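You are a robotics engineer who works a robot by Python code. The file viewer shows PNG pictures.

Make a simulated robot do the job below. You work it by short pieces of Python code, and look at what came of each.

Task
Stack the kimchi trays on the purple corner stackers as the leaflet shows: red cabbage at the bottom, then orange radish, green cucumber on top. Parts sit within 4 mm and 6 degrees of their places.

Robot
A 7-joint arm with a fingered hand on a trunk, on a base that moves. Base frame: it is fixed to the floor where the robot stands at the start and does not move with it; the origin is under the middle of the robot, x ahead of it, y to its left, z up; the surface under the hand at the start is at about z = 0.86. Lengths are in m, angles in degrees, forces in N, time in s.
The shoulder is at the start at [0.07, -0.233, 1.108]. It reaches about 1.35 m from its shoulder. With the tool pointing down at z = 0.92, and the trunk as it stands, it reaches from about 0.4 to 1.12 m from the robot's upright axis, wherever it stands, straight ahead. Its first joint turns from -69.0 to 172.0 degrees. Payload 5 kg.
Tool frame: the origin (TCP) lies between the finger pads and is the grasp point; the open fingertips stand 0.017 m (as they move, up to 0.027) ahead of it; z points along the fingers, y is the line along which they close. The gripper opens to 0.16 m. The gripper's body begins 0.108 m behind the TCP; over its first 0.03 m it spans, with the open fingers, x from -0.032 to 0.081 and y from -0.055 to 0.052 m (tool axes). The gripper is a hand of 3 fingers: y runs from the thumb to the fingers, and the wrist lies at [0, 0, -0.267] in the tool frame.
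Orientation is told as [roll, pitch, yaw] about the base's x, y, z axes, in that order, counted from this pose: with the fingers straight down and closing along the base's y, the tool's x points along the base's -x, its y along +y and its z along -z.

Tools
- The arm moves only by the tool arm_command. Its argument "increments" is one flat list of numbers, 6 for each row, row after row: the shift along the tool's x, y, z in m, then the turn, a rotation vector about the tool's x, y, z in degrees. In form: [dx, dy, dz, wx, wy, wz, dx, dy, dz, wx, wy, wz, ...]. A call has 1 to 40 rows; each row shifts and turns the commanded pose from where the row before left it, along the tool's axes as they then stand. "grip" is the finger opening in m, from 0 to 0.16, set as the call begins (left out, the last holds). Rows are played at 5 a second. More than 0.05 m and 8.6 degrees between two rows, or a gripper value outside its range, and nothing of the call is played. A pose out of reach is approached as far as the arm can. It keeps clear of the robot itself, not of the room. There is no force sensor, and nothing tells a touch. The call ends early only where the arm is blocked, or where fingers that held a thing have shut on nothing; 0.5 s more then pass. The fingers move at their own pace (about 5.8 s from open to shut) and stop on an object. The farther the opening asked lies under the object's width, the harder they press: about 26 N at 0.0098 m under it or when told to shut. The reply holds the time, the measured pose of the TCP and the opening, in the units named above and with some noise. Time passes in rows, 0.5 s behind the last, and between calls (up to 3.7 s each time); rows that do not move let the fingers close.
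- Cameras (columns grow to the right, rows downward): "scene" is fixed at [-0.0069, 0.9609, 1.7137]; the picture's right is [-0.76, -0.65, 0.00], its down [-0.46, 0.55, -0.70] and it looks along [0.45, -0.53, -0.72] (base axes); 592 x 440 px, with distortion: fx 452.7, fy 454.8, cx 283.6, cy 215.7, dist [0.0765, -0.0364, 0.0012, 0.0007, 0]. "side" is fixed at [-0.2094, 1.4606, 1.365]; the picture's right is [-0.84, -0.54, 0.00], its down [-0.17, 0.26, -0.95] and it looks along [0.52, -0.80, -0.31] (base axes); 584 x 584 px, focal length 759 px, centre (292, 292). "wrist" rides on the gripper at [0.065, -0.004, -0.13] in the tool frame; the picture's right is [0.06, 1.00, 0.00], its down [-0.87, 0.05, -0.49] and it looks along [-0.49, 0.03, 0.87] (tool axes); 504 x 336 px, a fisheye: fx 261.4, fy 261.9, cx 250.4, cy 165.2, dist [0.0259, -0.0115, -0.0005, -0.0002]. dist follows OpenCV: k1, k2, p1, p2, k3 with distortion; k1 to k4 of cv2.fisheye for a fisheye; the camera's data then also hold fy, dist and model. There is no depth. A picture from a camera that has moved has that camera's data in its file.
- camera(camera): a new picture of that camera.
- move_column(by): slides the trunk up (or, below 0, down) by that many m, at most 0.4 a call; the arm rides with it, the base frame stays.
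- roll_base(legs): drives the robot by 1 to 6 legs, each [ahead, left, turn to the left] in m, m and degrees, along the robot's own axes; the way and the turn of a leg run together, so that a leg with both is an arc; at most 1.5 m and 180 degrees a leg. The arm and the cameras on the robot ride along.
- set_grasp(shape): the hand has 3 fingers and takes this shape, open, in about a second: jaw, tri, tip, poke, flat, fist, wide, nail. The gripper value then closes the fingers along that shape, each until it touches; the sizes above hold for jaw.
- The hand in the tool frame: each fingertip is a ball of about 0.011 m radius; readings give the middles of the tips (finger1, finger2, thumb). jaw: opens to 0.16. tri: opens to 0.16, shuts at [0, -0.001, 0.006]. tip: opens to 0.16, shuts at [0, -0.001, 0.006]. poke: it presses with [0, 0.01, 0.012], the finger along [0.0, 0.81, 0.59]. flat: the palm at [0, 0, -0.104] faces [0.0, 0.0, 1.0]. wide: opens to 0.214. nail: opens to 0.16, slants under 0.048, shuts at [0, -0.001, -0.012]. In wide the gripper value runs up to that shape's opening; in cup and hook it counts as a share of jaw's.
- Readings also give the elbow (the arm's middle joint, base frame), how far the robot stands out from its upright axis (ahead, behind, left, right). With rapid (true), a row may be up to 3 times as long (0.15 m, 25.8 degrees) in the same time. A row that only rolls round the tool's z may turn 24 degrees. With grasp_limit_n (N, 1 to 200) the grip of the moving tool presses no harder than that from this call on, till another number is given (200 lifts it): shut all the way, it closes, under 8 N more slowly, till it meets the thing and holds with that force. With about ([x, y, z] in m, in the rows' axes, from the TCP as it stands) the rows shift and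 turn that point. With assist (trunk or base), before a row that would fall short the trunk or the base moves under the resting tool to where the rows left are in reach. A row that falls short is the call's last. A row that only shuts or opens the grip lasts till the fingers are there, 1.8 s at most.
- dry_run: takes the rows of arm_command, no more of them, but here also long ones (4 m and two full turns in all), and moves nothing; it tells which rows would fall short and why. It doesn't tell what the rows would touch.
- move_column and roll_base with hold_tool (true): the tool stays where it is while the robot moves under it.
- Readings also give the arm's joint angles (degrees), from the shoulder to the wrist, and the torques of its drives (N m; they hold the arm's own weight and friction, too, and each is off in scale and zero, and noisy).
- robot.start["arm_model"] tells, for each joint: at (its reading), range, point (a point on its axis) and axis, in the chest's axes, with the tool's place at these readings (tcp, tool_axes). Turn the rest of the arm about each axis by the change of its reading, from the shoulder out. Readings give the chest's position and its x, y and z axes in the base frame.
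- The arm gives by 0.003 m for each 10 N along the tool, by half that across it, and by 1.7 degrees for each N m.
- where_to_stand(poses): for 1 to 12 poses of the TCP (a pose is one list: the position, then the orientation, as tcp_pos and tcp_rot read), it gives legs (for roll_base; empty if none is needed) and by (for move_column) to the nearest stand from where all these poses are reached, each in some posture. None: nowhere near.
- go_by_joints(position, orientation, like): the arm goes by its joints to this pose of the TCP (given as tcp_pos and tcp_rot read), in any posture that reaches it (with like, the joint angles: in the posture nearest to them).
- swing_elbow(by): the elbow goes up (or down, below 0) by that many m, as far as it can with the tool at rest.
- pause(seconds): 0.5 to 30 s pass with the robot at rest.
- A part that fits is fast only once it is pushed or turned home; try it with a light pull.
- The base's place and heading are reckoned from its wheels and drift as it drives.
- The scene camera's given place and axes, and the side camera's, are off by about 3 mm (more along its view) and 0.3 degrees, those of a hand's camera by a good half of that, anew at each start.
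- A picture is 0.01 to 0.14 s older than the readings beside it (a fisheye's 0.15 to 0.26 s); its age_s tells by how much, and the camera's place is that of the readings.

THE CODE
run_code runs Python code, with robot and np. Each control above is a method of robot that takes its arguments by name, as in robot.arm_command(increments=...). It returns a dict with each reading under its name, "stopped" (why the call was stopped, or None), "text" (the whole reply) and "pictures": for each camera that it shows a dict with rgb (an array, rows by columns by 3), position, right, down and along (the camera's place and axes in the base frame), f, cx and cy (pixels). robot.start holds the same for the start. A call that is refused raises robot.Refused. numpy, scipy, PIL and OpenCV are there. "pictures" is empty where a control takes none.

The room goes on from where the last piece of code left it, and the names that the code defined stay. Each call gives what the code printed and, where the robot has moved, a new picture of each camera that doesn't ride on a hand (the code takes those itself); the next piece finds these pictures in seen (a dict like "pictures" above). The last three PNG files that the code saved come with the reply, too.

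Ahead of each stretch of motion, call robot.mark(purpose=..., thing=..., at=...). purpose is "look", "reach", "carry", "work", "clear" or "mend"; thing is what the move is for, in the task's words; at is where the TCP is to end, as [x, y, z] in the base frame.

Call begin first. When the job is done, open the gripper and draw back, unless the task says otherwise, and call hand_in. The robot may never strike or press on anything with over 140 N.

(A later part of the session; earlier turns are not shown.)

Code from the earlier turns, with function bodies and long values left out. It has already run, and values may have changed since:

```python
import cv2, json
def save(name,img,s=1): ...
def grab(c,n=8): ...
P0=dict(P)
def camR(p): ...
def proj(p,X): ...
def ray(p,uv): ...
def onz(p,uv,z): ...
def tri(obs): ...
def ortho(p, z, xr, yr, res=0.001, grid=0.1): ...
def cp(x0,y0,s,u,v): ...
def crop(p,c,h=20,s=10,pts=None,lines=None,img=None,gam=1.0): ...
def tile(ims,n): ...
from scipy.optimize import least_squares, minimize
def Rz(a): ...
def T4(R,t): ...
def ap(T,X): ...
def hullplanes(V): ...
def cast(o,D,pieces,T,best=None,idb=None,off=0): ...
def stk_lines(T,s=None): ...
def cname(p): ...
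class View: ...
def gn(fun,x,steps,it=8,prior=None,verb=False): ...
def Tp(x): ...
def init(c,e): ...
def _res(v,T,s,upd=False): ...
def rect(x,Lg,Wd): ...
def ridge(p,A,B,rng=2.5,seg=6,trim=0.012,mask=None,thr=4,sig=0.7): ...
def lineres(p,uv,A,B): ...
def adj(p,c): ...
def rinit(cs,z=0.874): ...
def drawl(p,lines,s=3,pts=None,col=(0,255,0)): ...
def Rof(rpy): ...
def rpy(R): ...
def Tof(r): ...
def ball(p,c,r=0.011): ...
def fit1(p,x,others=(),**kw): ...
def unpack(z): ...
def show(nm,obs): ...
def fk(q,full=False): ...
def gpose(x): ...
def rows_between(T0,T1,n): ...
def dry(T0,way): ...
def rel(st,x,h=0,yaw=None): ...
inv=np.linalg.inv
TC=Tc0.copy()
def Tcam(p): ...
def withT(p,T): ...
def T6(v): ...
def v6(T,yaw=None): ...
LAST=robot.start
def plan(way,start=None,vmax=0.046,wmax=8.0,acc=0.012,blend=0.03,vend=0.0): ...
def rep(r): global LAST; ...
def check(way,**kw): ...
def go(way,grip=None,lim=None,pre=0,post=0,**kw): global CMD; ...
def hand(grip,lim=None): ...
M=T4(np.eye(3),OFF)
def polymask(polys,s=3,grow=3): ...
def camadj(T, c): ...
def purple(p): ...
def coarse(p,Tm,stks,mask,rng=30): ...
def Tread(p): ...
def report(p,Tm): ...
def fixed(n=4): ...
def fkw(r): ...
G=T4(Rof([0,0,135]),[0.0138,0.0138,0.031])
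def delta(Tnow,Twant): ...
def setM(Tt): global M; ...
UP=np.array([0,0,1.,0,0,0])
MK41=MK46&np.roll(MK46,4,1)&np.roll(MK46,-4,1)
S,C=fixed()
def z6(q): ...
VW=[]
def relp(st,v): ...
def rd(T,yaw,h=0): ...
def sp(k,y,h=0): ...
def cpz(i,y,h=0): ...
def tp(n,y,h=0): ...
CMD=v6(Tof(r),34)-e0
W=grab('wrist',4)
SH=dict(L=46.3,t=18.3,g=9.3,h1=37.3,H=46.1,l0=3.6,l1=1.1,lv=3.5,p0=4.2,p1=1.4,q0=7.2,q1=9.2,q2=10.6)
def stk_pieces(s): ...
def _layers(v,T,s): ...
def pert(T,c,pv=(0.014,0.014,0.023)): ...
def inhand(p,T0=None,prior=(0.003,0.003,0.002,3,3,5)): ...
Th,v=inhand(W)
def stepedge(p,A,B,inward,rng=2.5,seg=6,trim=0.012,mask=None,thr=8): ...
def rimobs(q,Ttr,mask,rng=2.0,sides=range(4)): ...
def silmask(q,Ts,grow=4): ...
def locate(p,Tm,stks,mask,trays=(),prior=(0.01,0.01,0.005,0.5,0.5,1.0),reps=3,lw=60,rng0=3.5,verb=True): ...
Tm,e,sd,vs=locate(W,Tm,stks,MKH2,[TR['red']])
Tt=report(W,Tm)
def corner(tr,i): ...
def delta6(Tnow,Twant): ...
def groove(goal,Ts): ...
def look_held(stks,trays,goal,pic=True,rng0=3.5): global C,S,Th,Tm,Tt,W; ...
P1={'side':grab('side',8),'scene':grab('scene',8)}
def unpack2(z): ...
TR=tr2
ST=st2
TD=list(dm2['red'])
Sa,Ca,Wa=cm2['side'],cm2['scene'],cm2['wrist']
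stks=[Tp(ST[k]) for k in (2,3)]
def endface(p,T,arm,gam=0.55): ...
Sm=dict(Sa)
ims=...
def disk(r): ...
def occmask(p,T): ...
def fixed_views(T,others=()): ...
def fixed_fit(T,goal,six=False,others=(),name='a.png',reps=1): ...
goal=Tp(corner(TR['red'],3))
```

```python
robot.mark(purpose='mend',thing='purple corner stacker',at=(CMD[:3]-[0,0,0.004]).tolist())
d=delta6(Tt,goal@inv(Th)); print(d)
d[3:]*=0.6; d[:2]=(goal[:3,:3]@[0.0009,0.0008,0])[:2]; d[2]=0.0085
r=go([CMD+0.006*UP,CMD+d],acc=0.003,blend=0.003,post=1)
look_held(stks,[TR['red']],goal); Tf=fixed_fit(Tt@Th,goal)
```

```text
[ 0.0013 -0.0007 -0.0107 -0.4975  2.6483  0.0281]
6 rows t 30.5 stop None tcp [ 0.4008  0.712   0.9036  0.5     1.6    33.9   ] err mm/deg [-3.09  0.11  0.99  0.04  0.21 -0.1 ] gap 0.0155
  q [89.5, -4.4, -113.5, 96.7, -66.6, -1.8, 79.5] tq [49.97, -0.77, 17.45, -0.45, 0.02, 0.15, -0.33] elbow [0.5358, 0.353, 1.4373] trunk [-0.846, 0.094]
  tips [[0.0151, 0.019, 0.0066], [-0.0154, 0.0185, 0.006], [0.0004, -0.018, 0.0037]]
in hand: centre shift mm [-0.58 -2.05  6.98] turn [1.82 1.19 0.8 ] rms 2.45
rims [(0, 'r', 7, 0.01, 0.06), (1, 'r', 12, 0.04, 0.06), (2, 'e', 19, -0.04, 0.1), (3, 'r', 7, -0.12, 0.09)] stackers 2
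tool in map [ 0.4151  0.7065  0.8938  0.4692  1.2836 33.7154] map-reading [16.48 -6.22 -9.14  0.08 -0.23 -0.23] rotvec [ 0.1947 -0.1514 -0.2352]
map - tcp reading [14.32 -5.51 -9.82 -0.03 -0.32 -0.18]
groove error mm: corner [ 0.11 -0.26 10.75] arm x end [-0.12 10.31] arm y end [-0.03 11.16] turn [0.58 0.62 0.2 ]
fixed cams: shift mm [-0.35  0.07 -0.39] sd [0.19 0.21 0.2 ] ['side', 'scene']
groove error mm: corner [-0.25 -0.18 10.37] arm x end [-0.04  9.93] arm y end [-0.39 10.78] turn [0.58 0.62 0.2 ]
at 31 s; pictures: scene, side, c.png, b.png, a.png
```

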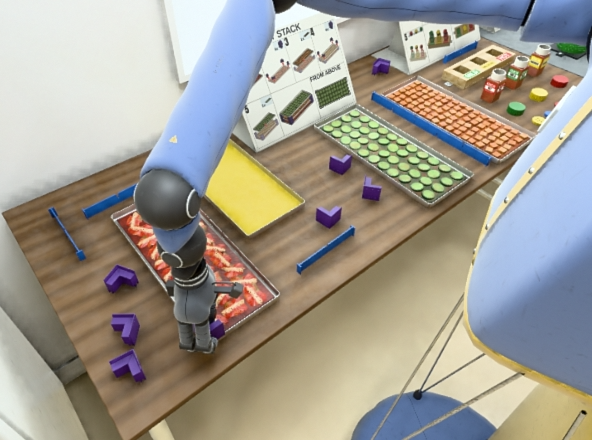

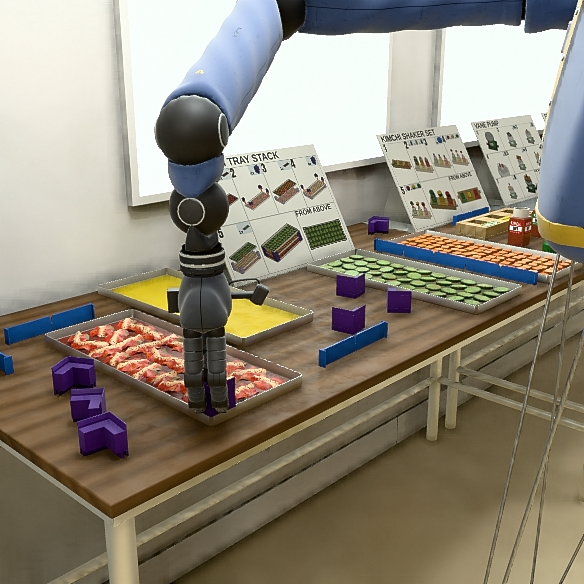

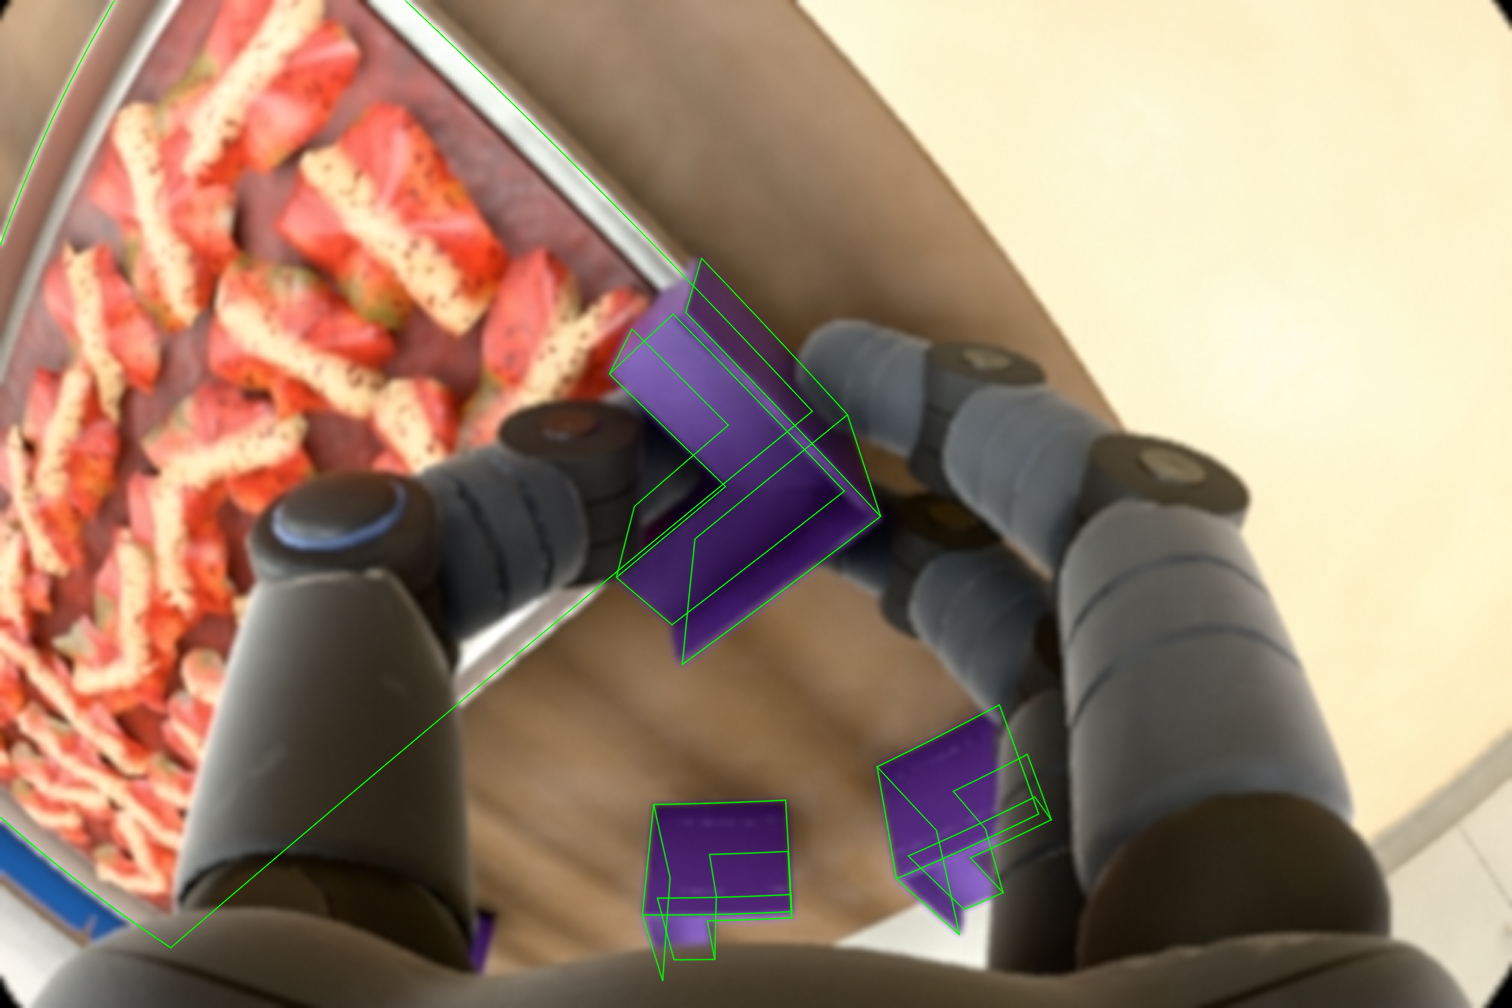

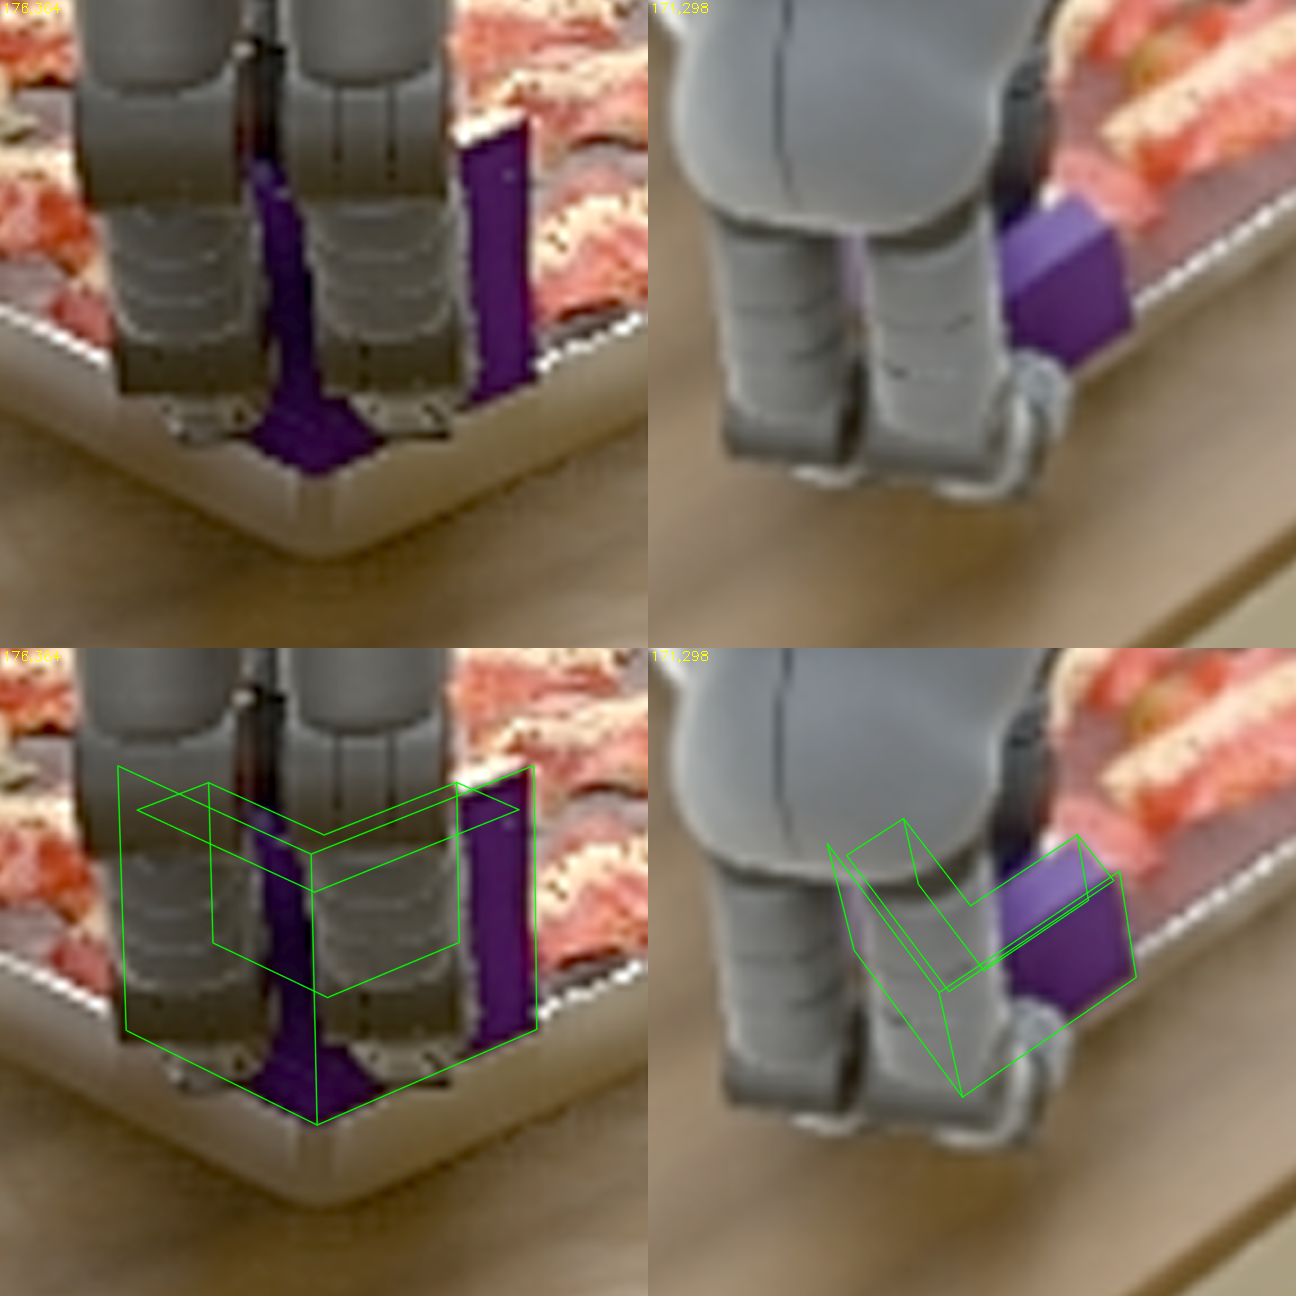

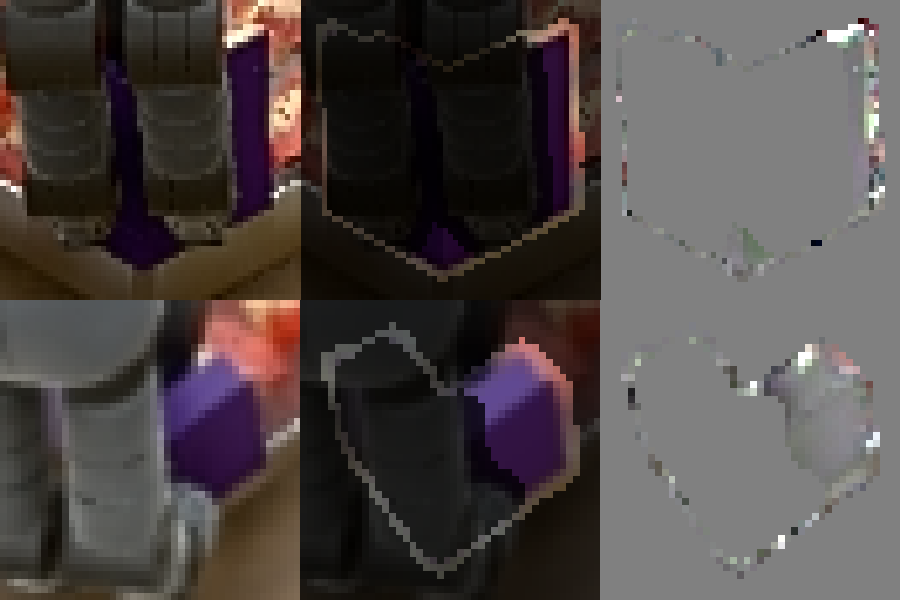

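```python
robot.mark(purpose='carry',thing='purple corner stacker',at=(CMD[:3]-[0,0,0.011]).tolist())
def loc(x,y,z): return np.r_[goal[:3,:3]@np.array([x,y,z])*1e-3,0,0,0]
r=go([CMD+loc(0.5,0.5,-5.5)],acc=0.002,post=1)
look_held(stks,[TR['red']],goal); Tf=fixed_fit(Tt@Th,goal,name=None)
```

```text
5 rows t 31.6 stop None tcp [ 0.4008  0.7106  0.8973  0.5     1.6    33.9   ] err mm/deg [-3.49 -0.71  0.19  0.04  0.21 -0.1 ] gap 0.0155
  q [89.1, -4.4, -113.7, 96.4, -66.4, -2.1, 79.4] tq [49.91, -1.16, 17.92, 1.23, -0.06, 0.09, -0.19] elbow [0.5376, 0.3463, 1.4302] trunk [-0.846, 0.094]
  tips [[0.0151, 0.019, 0.0066], [-0.0154, 0.0185, 0.006], [0.0004, -0.018, 0.0037]]
in hand: centre shift mm [-0.54 -2.16  7.06] turn [1.71 1.22 0.87] rms 2.46
rims [(0, 'r', 7, 0.01, 0.03), (1, 'r', 10, -0.02, 0.05), (2, 'e', 19, -0.0, 0.12), (3, 'r', 8, -0.01, 0.06)] stackers 2
tool in map [ 0.4156  0.7064  0.8887  0.5574  1.4655 33.7414] map-reading [16.91 -5.49 -9.83  0.09 -0.07 -0.11] rotvec [ 0.1134 -0.0044 -0.1129]
map - tcp reading [14.79 -4.24 -8.62  0.06 -0.13 -0.16]
groove error mm: corner [ 0.21 -0.03  5.77] arm x end [0.18 5.35] arm y end [0.   5.97] turn [0.27 0.59 0.3 ]
fixed cams: shift mm [-0.13  0.07 -0.63] sd [0.2  0.22 0.21] ['side', 'scene']
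groove error mm: corner [0.07 0.04 5.14] arm x end [0.25 4.72] arm y end [-0.14  5.33] turn [0.27 0.59 0.3 ]
at 32 s; pictures: scene, side, c.png, b.png
```

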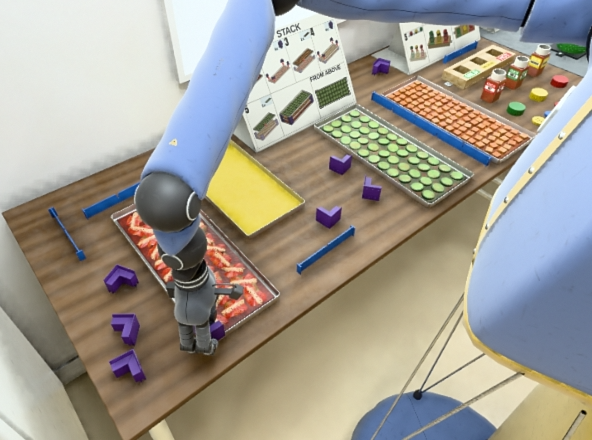

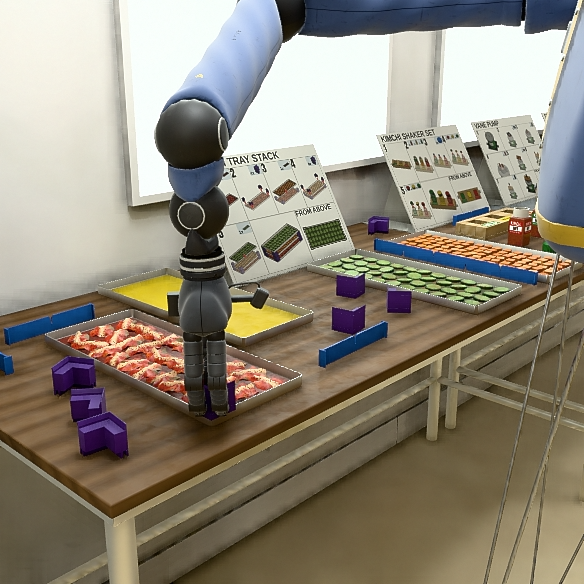

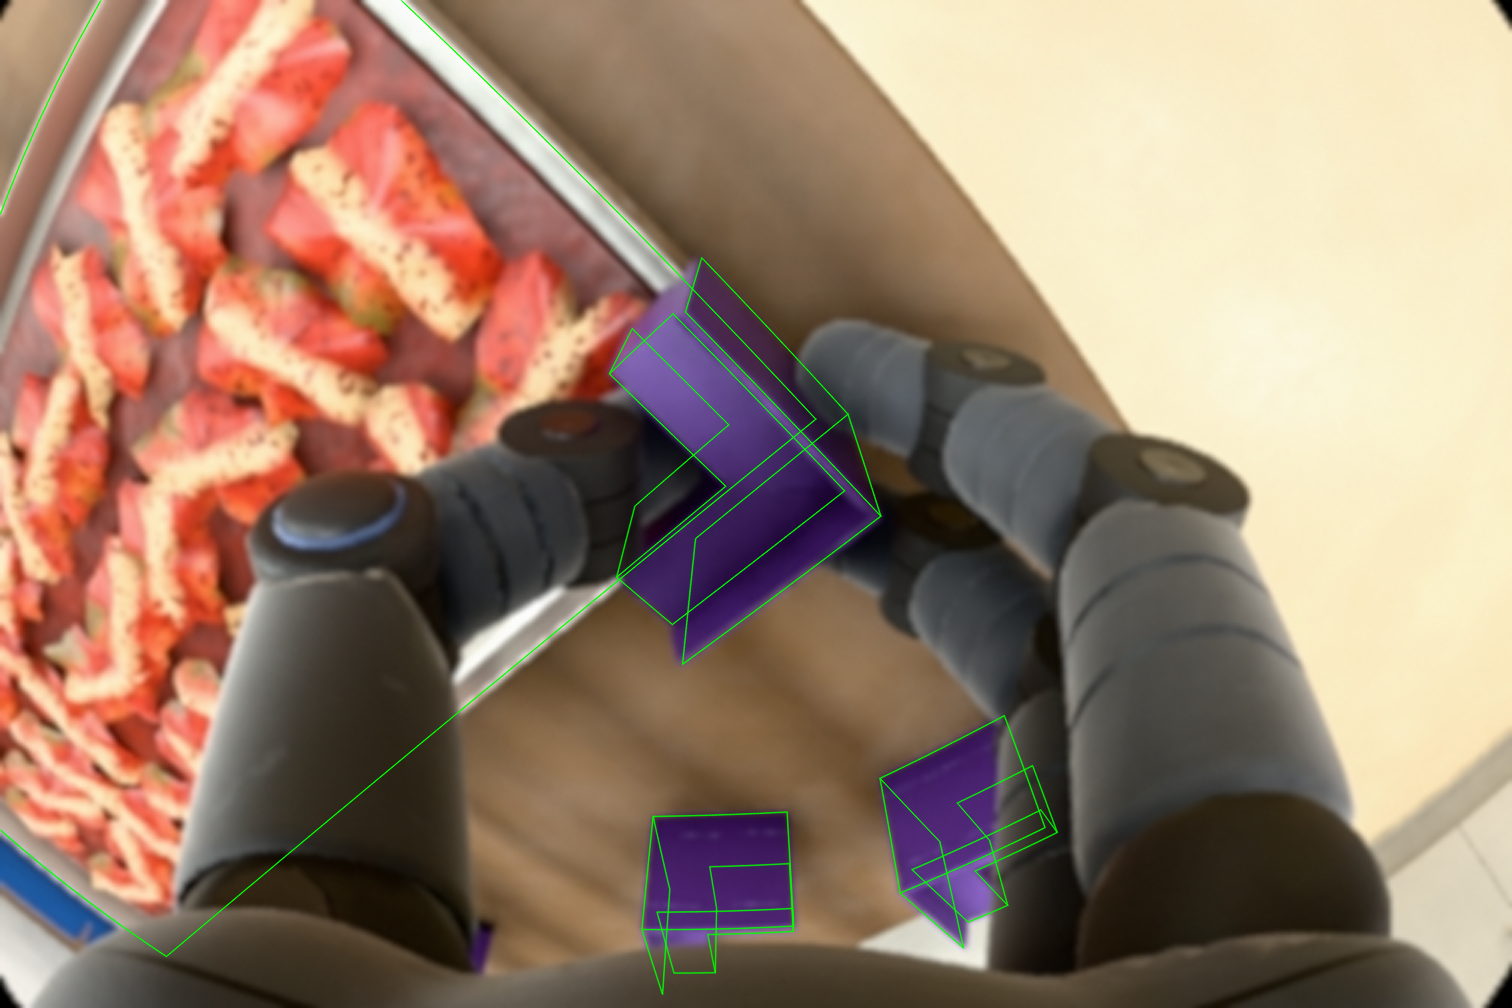

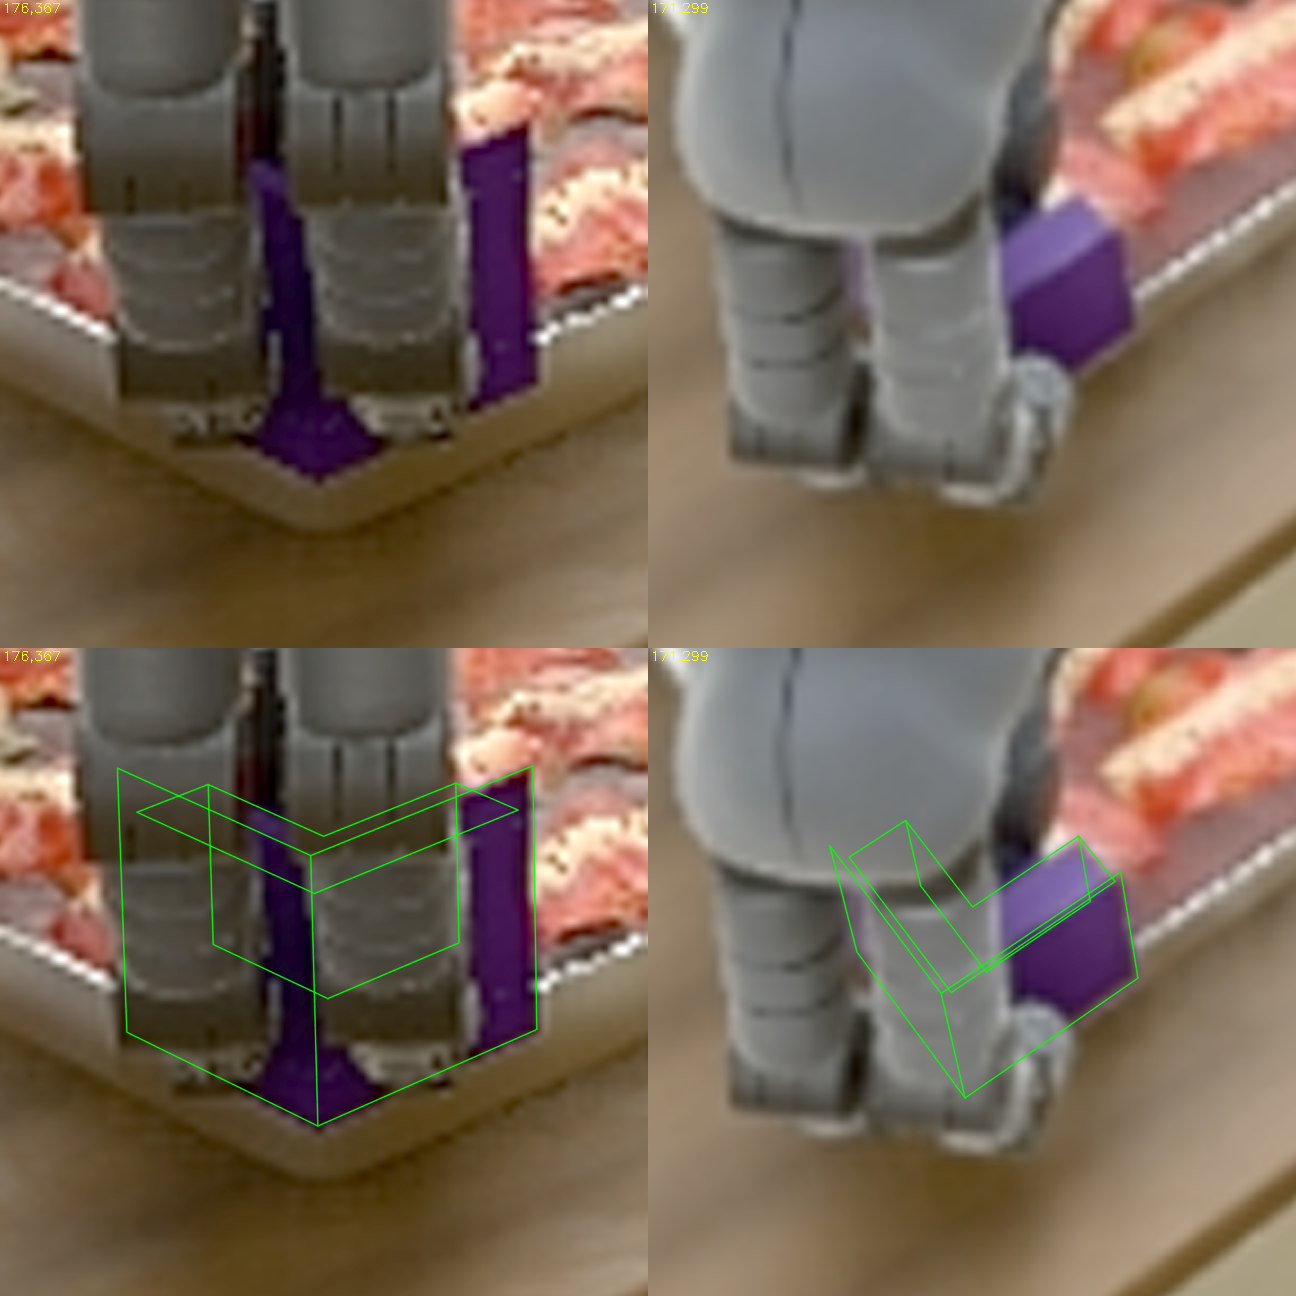

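```python
r=go([CMD+loc(0.2,0.2,-8.5)],acc=0.002,post=1)
look_held(stks,[TR['red']],goal); Tf=fixed_fit(Tt@Th,goal,name=None)
```

```text
5 rows t 33.0 stop None tcp [ 0.4024  0.7118  0.8927  0.5     1.6    33.9   ] err mm/deg [-2.05  0.73  4.09  0.04  0.21 -0.1 ] gap 0.0154
  q [88.7, -4.5, -114.0, 95.9, -66.2, -2.3, 78.9] tq [46.37, 0.3, 13.93, -1.4, 0.02, -0.54, -0.43] elbow [0.5386, 0.3493, 1.4275] trunk [-0.846, 0.094]
  tips [[0.015, 0.0185, 0.0063], [-0.0154, 0.0185, 0.006], [0.0004, -0.018, 0.0037]]
in hand: centre shift mm [-0.55 -2.08  7.51] turn [1.63 0.74 0.48] rms 2.69
rims [(0, 'r', 6, -0.0, 0.05), (1, 'r', 8, -0.03, 0.0), (2, 'e', 19, 0.03, 0.12), (3, 'r', 9, 0.04, 0.07)] stackers 2
tool in map [ 0.4159  0.7055  0.8835  0.6793  1.3992 33.8149] map-reading [16.81 -6.54 -9.31  0.05 -0.11 -0.15] rotvec [ 0.1092 -0.0641 -0.1497]
map - tcp reading [13.45 -6.28 -9.16  0.18 -0.2  -0.09]
groove error mm: corner [1.07 0.48 1.05] arm x end [0.47 0.88] arm y end [1.08 1.16] turn [ 0.16  0.23 -0.02]
fixed cams: shift mm [-1.16 -0.4  -0.14] sd [0.19 0.2  0.19] ['side', 'scene']
groove error mm: corner [-0.09  0.08  0.91] arm x end [0.07 0.74] arm y end [-0.07  1.02] turn [ 0.16  0.23 -0.02]
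at 33 s; pictures: scene, side, c.png, b.png
```

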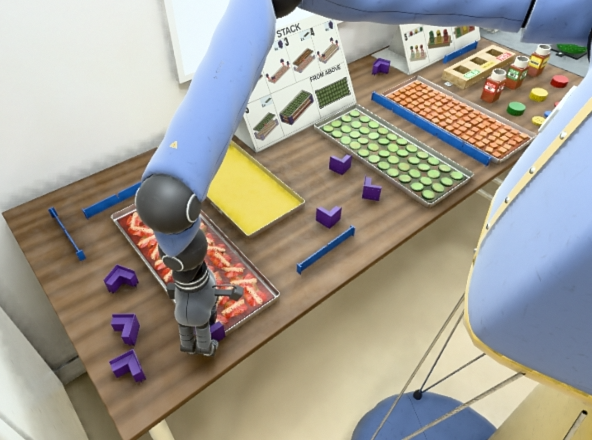

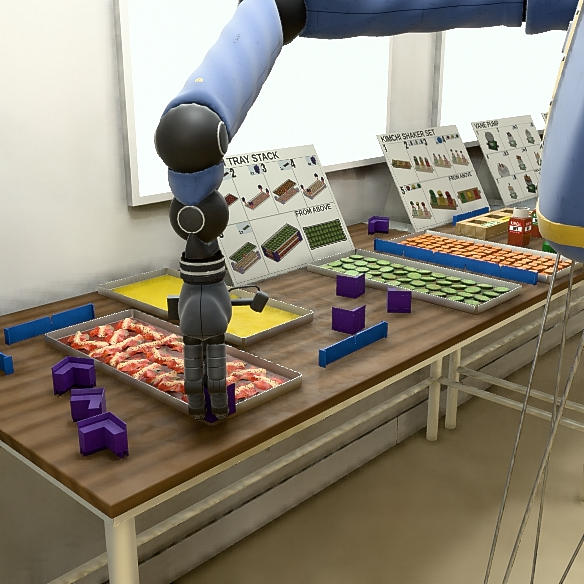

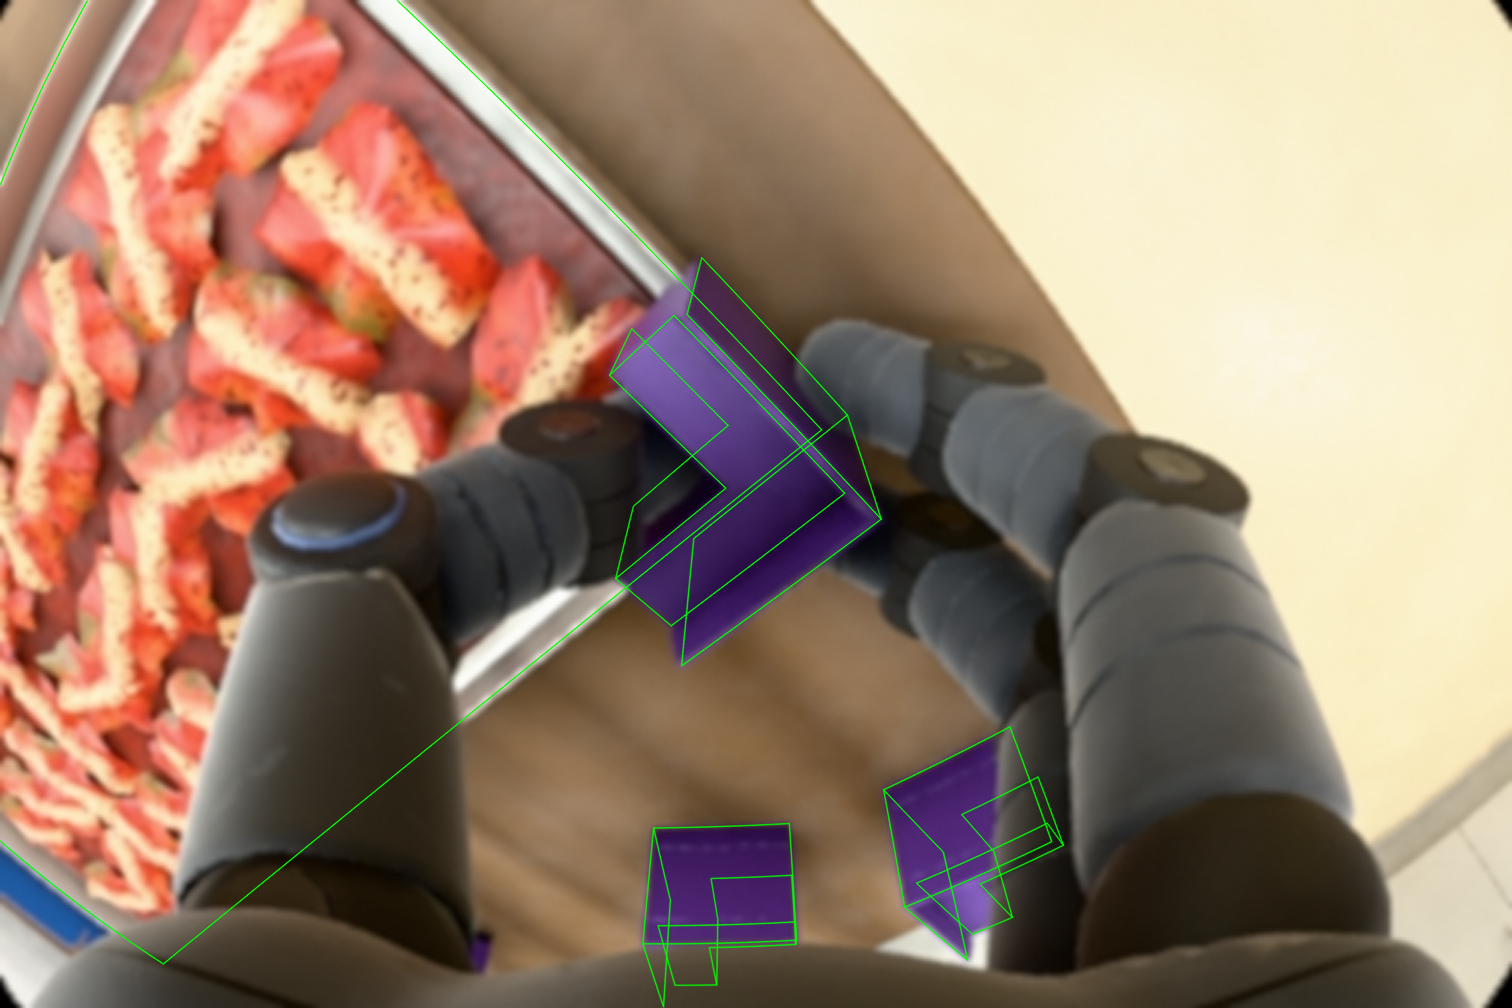

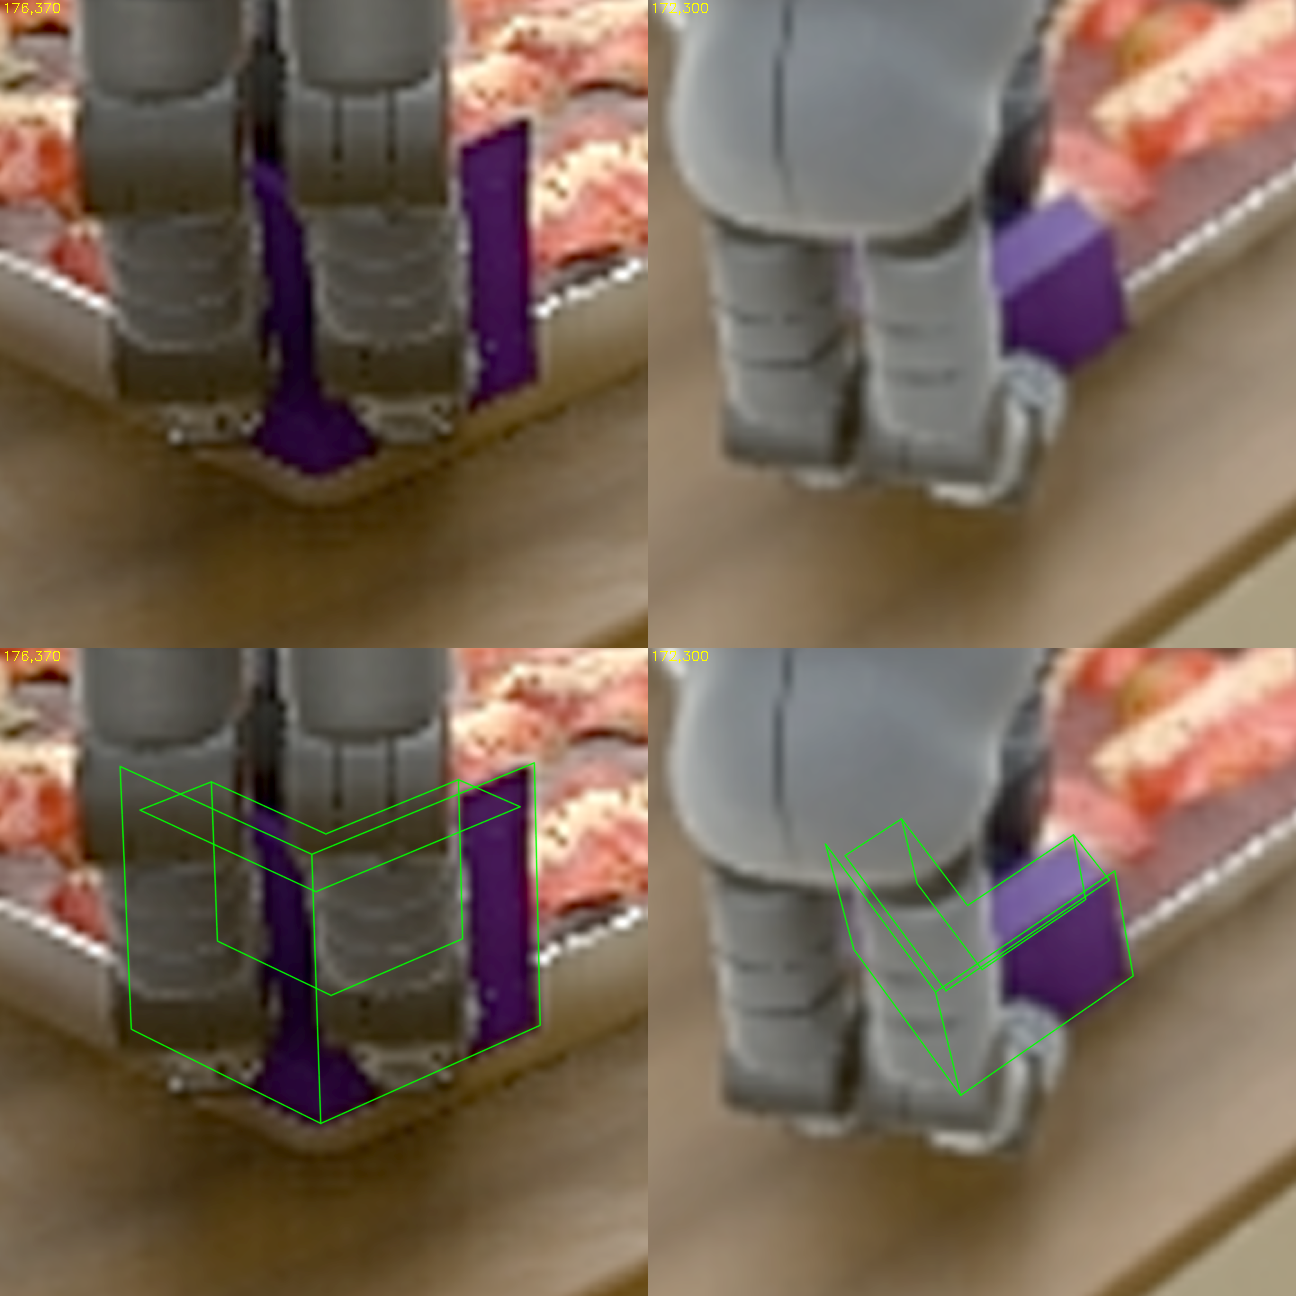

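```python
SEAT=0.0082; MY=-0.5; setM(Tt)
def release(nxt,rise=0.062,grip=0.041,**kw):
    robot.mark(purpose='clear',thing='purple corner stacker',at=(CMD[:3]+[0,0,0.003]).tolist())
    go([CMD+0.0025*UP],grip=grip,acc=0.002,post=1)
def hover_pose(k,yaw,h=0.055):
    v=v6(inv(M)@Tp(ST[k])@G,yaw); v[3:5]=0; return v+h*UP
def look_free(ks,trays=(),extra=(),mask=None):
    global W,Tm,Tt
    mask=MK41 if mask is None else mask
    W=grab('wrist',4); stks=[Tp(ST[k]) for k in ks]+list(extra)
    Tm=coarse(W,M@Tof(LAST)@TC,stks,mask); Tm,e,sd,vs=locate(W,Tm,stks,mask,trays); Tt=report(W,Tm); setM(Tt)
    q=withT(W,Tm); x,e,v=fit1(q,ST[ks[0]],mask=mask); print('target refit',np.round((x-ST[ks[0]])*[1e3,1e3,1e3,1],2),e)
    save('c.png',drawl(q,[rect(x_,*TD) for x_ in trays]+sum([stk_lines(T) for T in stks],[]),2)); return x
PL={(0,3):goal}
release(None)
tg=hover_pose(6,-17); robot.mark(purpose='reach',thing='purple corner stacker',at=(tg[:3]-[0,0,0.055]).tolist())
up=CMD+0.075*UP
r=go([up,tg+[0.01,0.08,0.02,0,0,7],tg],post=2)
xs=look_free([6,5,4])
S,C=fixed(); Tf=fixed_fit(Tp(corner(TR['red'],3)),Tp(corner(TR['red'],3)),six=True)
```

```text
map - tcp reading [13.45 -6.28 -9.16  0.18 -0.2  -0.09]
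4 rows t 35.1 stop None tcp [ 0.4019  0.7112  0.8934  0.3     1.5    33.9   ] err mm/deg [-2.55  0.13  2.29 -0.16  0.11 -0.1 ] gap 0.041
  q [88.8, -4.6, -114.0, 96.0, -66.5, -2.4, 79.1] tq [48.08, -1.78, 15.89, 1.14, 0.41, 0.24, -0.12] elbow [0.5364, 0.3483, 1.4309] trunk [-0.846, 0.094]
  tips [[0.0151, 0.0304, 0.0066], [-0.0148, 0.0304, 0.0067], [-0.0002, -0.0355, 0.0063]]
20 rows t 39.2 stop None tcp [  0.3965   0.1299   0.9451   0.       0.     -16.2   ] err mm/deg [-2.07  0.02  1.26  0.    0.    0.08] gap 0.0402
  q [96.3, 62.4, -124.1, 138.7, -68.5, -19.3, 101.0] tq [31.06, -4.77, 12.61, 4.36, -0.04, 0.11, -0.13] elbow [0.4017, -0.262, 1.4663] trunk [-0.846, 0.094]
  tips [[0.0151, 0.0304, 0.0066], [-0.0148, 0.0304, 0.0067], [0.0, -0.0322, 0.0052]]
tool in map [  0.4066   0.1169   0.9356  -0.0349  -0.064  -16.5316] map-reading [ 11.37 -15.87 -10.96   0.16   0.06  -0.38] rotvec [ 0.1693  0.0135 -0.3785]
map - tcp reading [ 10.11 -12.96  -9.53  -0.03  -0.06  -0.33]
target refit [0.13 0.05 0.   0.1 ] 2.4430111086623874
fixed cams: shift mm [-0.38  0.55 -0.33] sd [0.07 0.08 0.07] ['side', 'scene']
groove error mm: corner [-0.51  0.6  -0.31] arm x end [ 0.75 -0.59] arm y end [-0.66 -0.15] turn [0.21 0.4  0.21]
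at 39 s; pictures: scene, side, c.png, a.png
```

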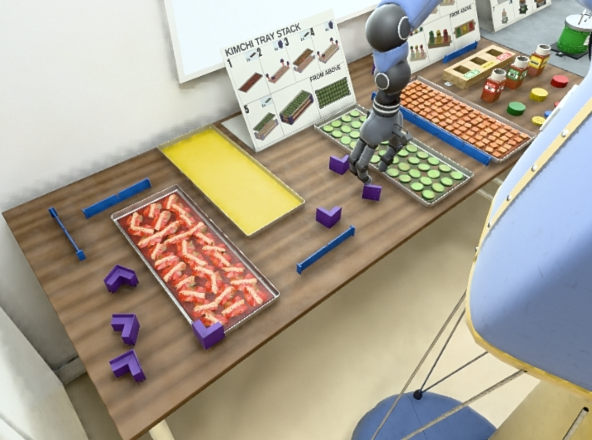

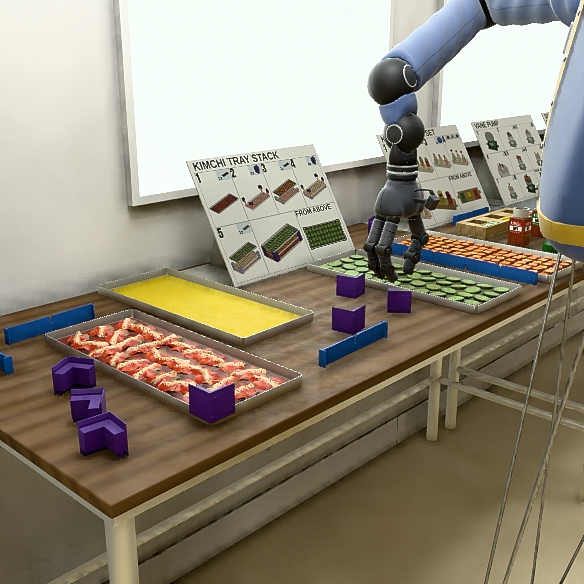

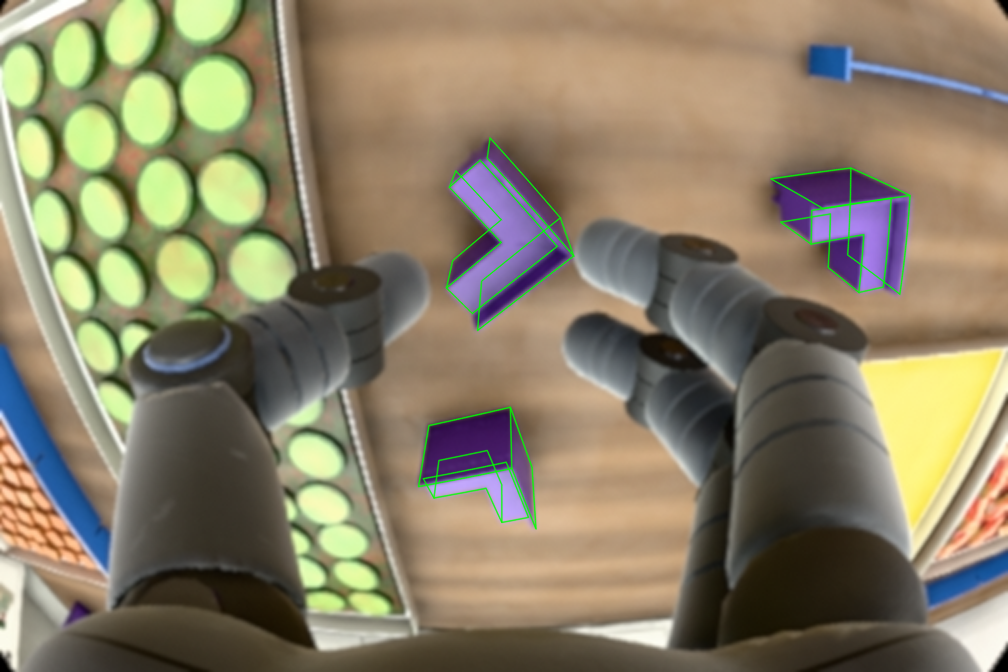

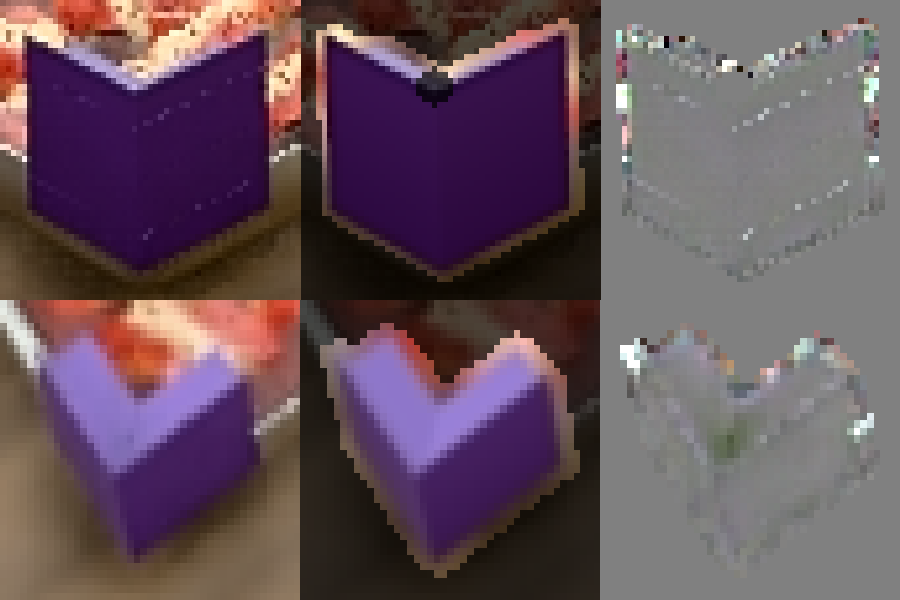

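```python
SEAT=0.0085
def tray_fit(x,mask_stk=(),zfree=False,rng=1.5,dims=None,skp=(('scene',3),),verb=True):
    x=x.copy(); x0=x.copy(); dims=dims or TD
    mks=[silmask(p,mask_stk,2) for p in (S,C)]
    for k in range(2):
        l=rect(x,*dims); ob=[(p,i,ridge(p,l[i],l[i+1],rng=rng if k==0 else 1.0,mask=mk,thr=8)) for p,mk in zip((S,C),mks) for i in range(4) if (cname(p),i) not in skp]
        def f(y):
            l=rect(y,*dims); return np.r_[np.concatenate([lineres(p,uv,l[i],l[i+1]) for p,i,uv in ob])/0.15,(y[2]-x0[2])/(0.003 if zfree else 1e-6)]
        x=least_squares(f,x,loss='soft_l1',x_scale=[1e-3,1e-3,1e-3,0.3]).x
    l=rect(x,*dims)
    if verb: print('tray change mm/deg',np.round((x-x0)*[1e3,1e3,1e3,1],2),[(cname(p)[:2],i,len(uv),round(float(np.median(lineres(p,uv,l[i],l[i+1]))),2)) for p,i,uv in ob if len(uv)])
    return x
PL={(0,3):Tp(corner(TR['red'],3))}
xr=tray_fit(TR['red'],list(PL.values()))
def grasp(xs):
    global Th,W
    d=delta(Tt,Tp(xs)@G); d1=d.copy(); d1[2]=-0.02
    go([CMD+d1,CMD+d],acc=0.008,blend=0.01,grip=0.034)
    r=hand(0.015,lim=5)
    W=grab('wrist',4); Th,v=inhand(W); save('a.png',v.show()); return r
r=grasp(xs)
```

```text
tray change mm/deg [ 0.03 -0.   -0.    0.01] [('si', 0, 13, 0.0), ('si', 1, 28, 0.1), ('si', 2, 11, 0.1), ('si', 3, 25, -0.01), ('sc', 0, 10, 0.0), ('sc', 1, 23, -0.09), ('sc', 2, 10, -0.1)]
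6 rows t 41.1 stop None tcp [  0.3974   0.1374   0.8899   0.       0.     -16.2   ] err mm/deg [-1.66  0.75  1.96  0.    0.    0.24] gap 0.0344
  q [88.1, 60.7, -122.3, 134.6, -65.3, -24.2, 98.0] tq [31.75, -0.05, 12.61, 5.52, 0.02, 0.09, -0.38] elbow [0.4111, -0.2474, 1.4235] trunk [-0.846, 0.094]
  tips [[0.0146, 0.0274, 0.0059], [-0.0154, 0.0264, 0.0058], [-0.0006, -0.0291, 0.0055]]
t 42.4 stop None tcp [  0.3975   0.1374   0.8899   0.       0.     -16.1   ] err mm/deg [-1.56  0.75  1.96  0.    0.    0.34] gap 0.016
  q [88.1, 60.7, -122.3, 134.6, -65.3, -24.2, 98.0] tq [32.27, 0.41, 13.07, 5.56, -0.17, 0.11, -0.28] elbow [0.4111, -0.2474, 1.4235] trunk [-0.846, 0.094]
  tips [[0.015, 0.0202, 0.0061], [-0.0152, 0.0193, 0.0065], [0.0, -0.0202, 0.005]]
in hand: centre shift mm [-1.34 -0.02 -2.89] turn [ 1.29 -0.36 -0.85] rms 3.23
at 42 s; pictures: scene, side, a.png
```

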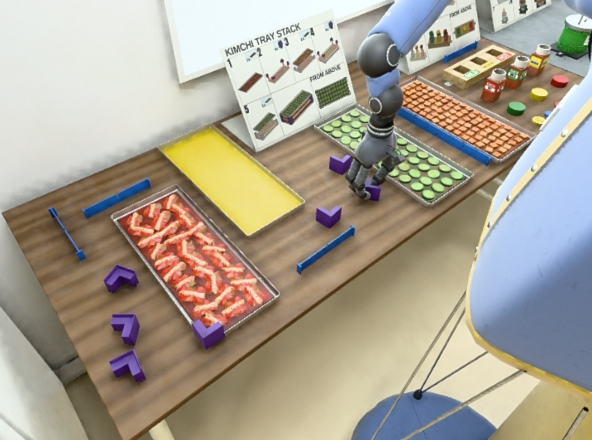

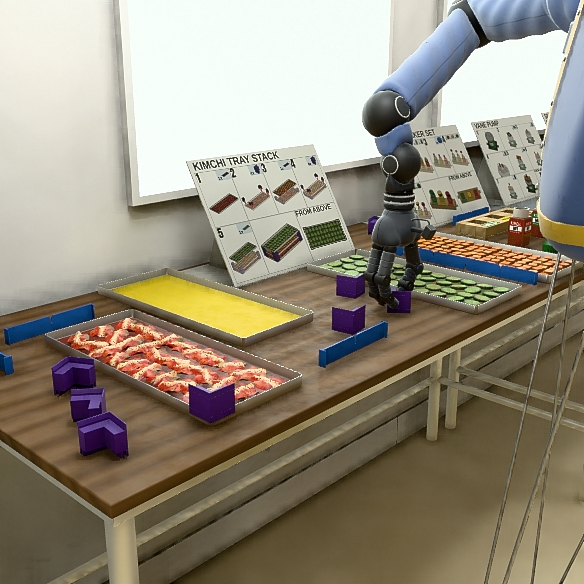

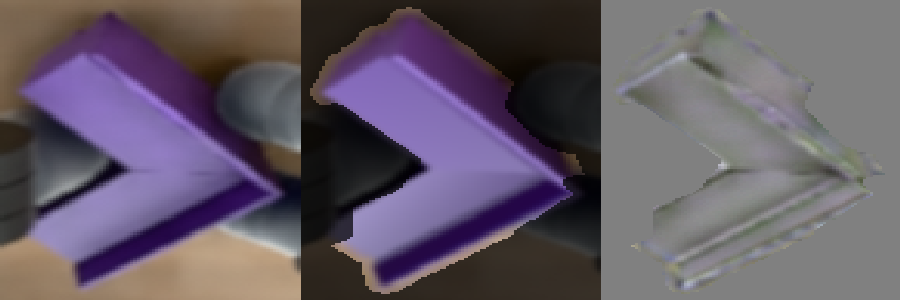

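```python
def carry_to(tr,i,yaw,lift=0.07,h=0.021,via=()):
    global goal
    goal=Tp(corner(tr,i)); tg=v6(inv(M)@goal@G,yaw); tg[3:5]=0; tg[2]-=(ap(G@Th,[.014,.014,.023])[0,2]-0.023)
    robot.mark(purpose='carry',thing='purple corner stacker',at=tg[:3].tolist())
    up=CMD+lift*UP; over=tg+(h+0.04)*UP
    r=go([up,*via,over,tg+h*UP],grip=0.013,lim=7,post=2); assert r['finger_gap']>0.014
carry_to(TR['red'],0,-56)
look_held([Tp(ST[1])],[TR['red']],goal,rng0=6)
```

```text
23 rows t 48.1 stop None tcp [  0.8318   0.6456   0.9234  -0.2      0.     -54.9   ] err mm/deg [-4.41  3.65 -0.68 -0.2   0.    0.3 ] gap 0.0138
  q [86.8, -5.1, -116.3, 38.3, -70.7, 17.7, 115.2] tq [66.02, 0.25, 10.9, -6.6, -0.22, -0.01, -0.33] elbow [0.5342, 0.3524, 1.4053] trunk [-0.846, 0.094]
  tips [[0.015, 0.0192, 0.0052], [-0.0146, 0.0179, 0.007], [0.0, -0.0202, 0.005]]
Traceback (most recent call last):
  File "code41", line 8, in <module>
    carry_to(TR['red'],0,-56)
    ~~~~~~~~^^^^^^^^^^^^^^^^^
  File "code41", line 7, in carry_to
    r=go([up,*via,over,tg+h*UP],grip=0.013,lim=7,post=2); assert r['finger_gap']>0.014
                                                                 ^^^^^^^^^^^^^^^^^^^^^
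AssertionError
at 48 s; pictures: scene, side
```

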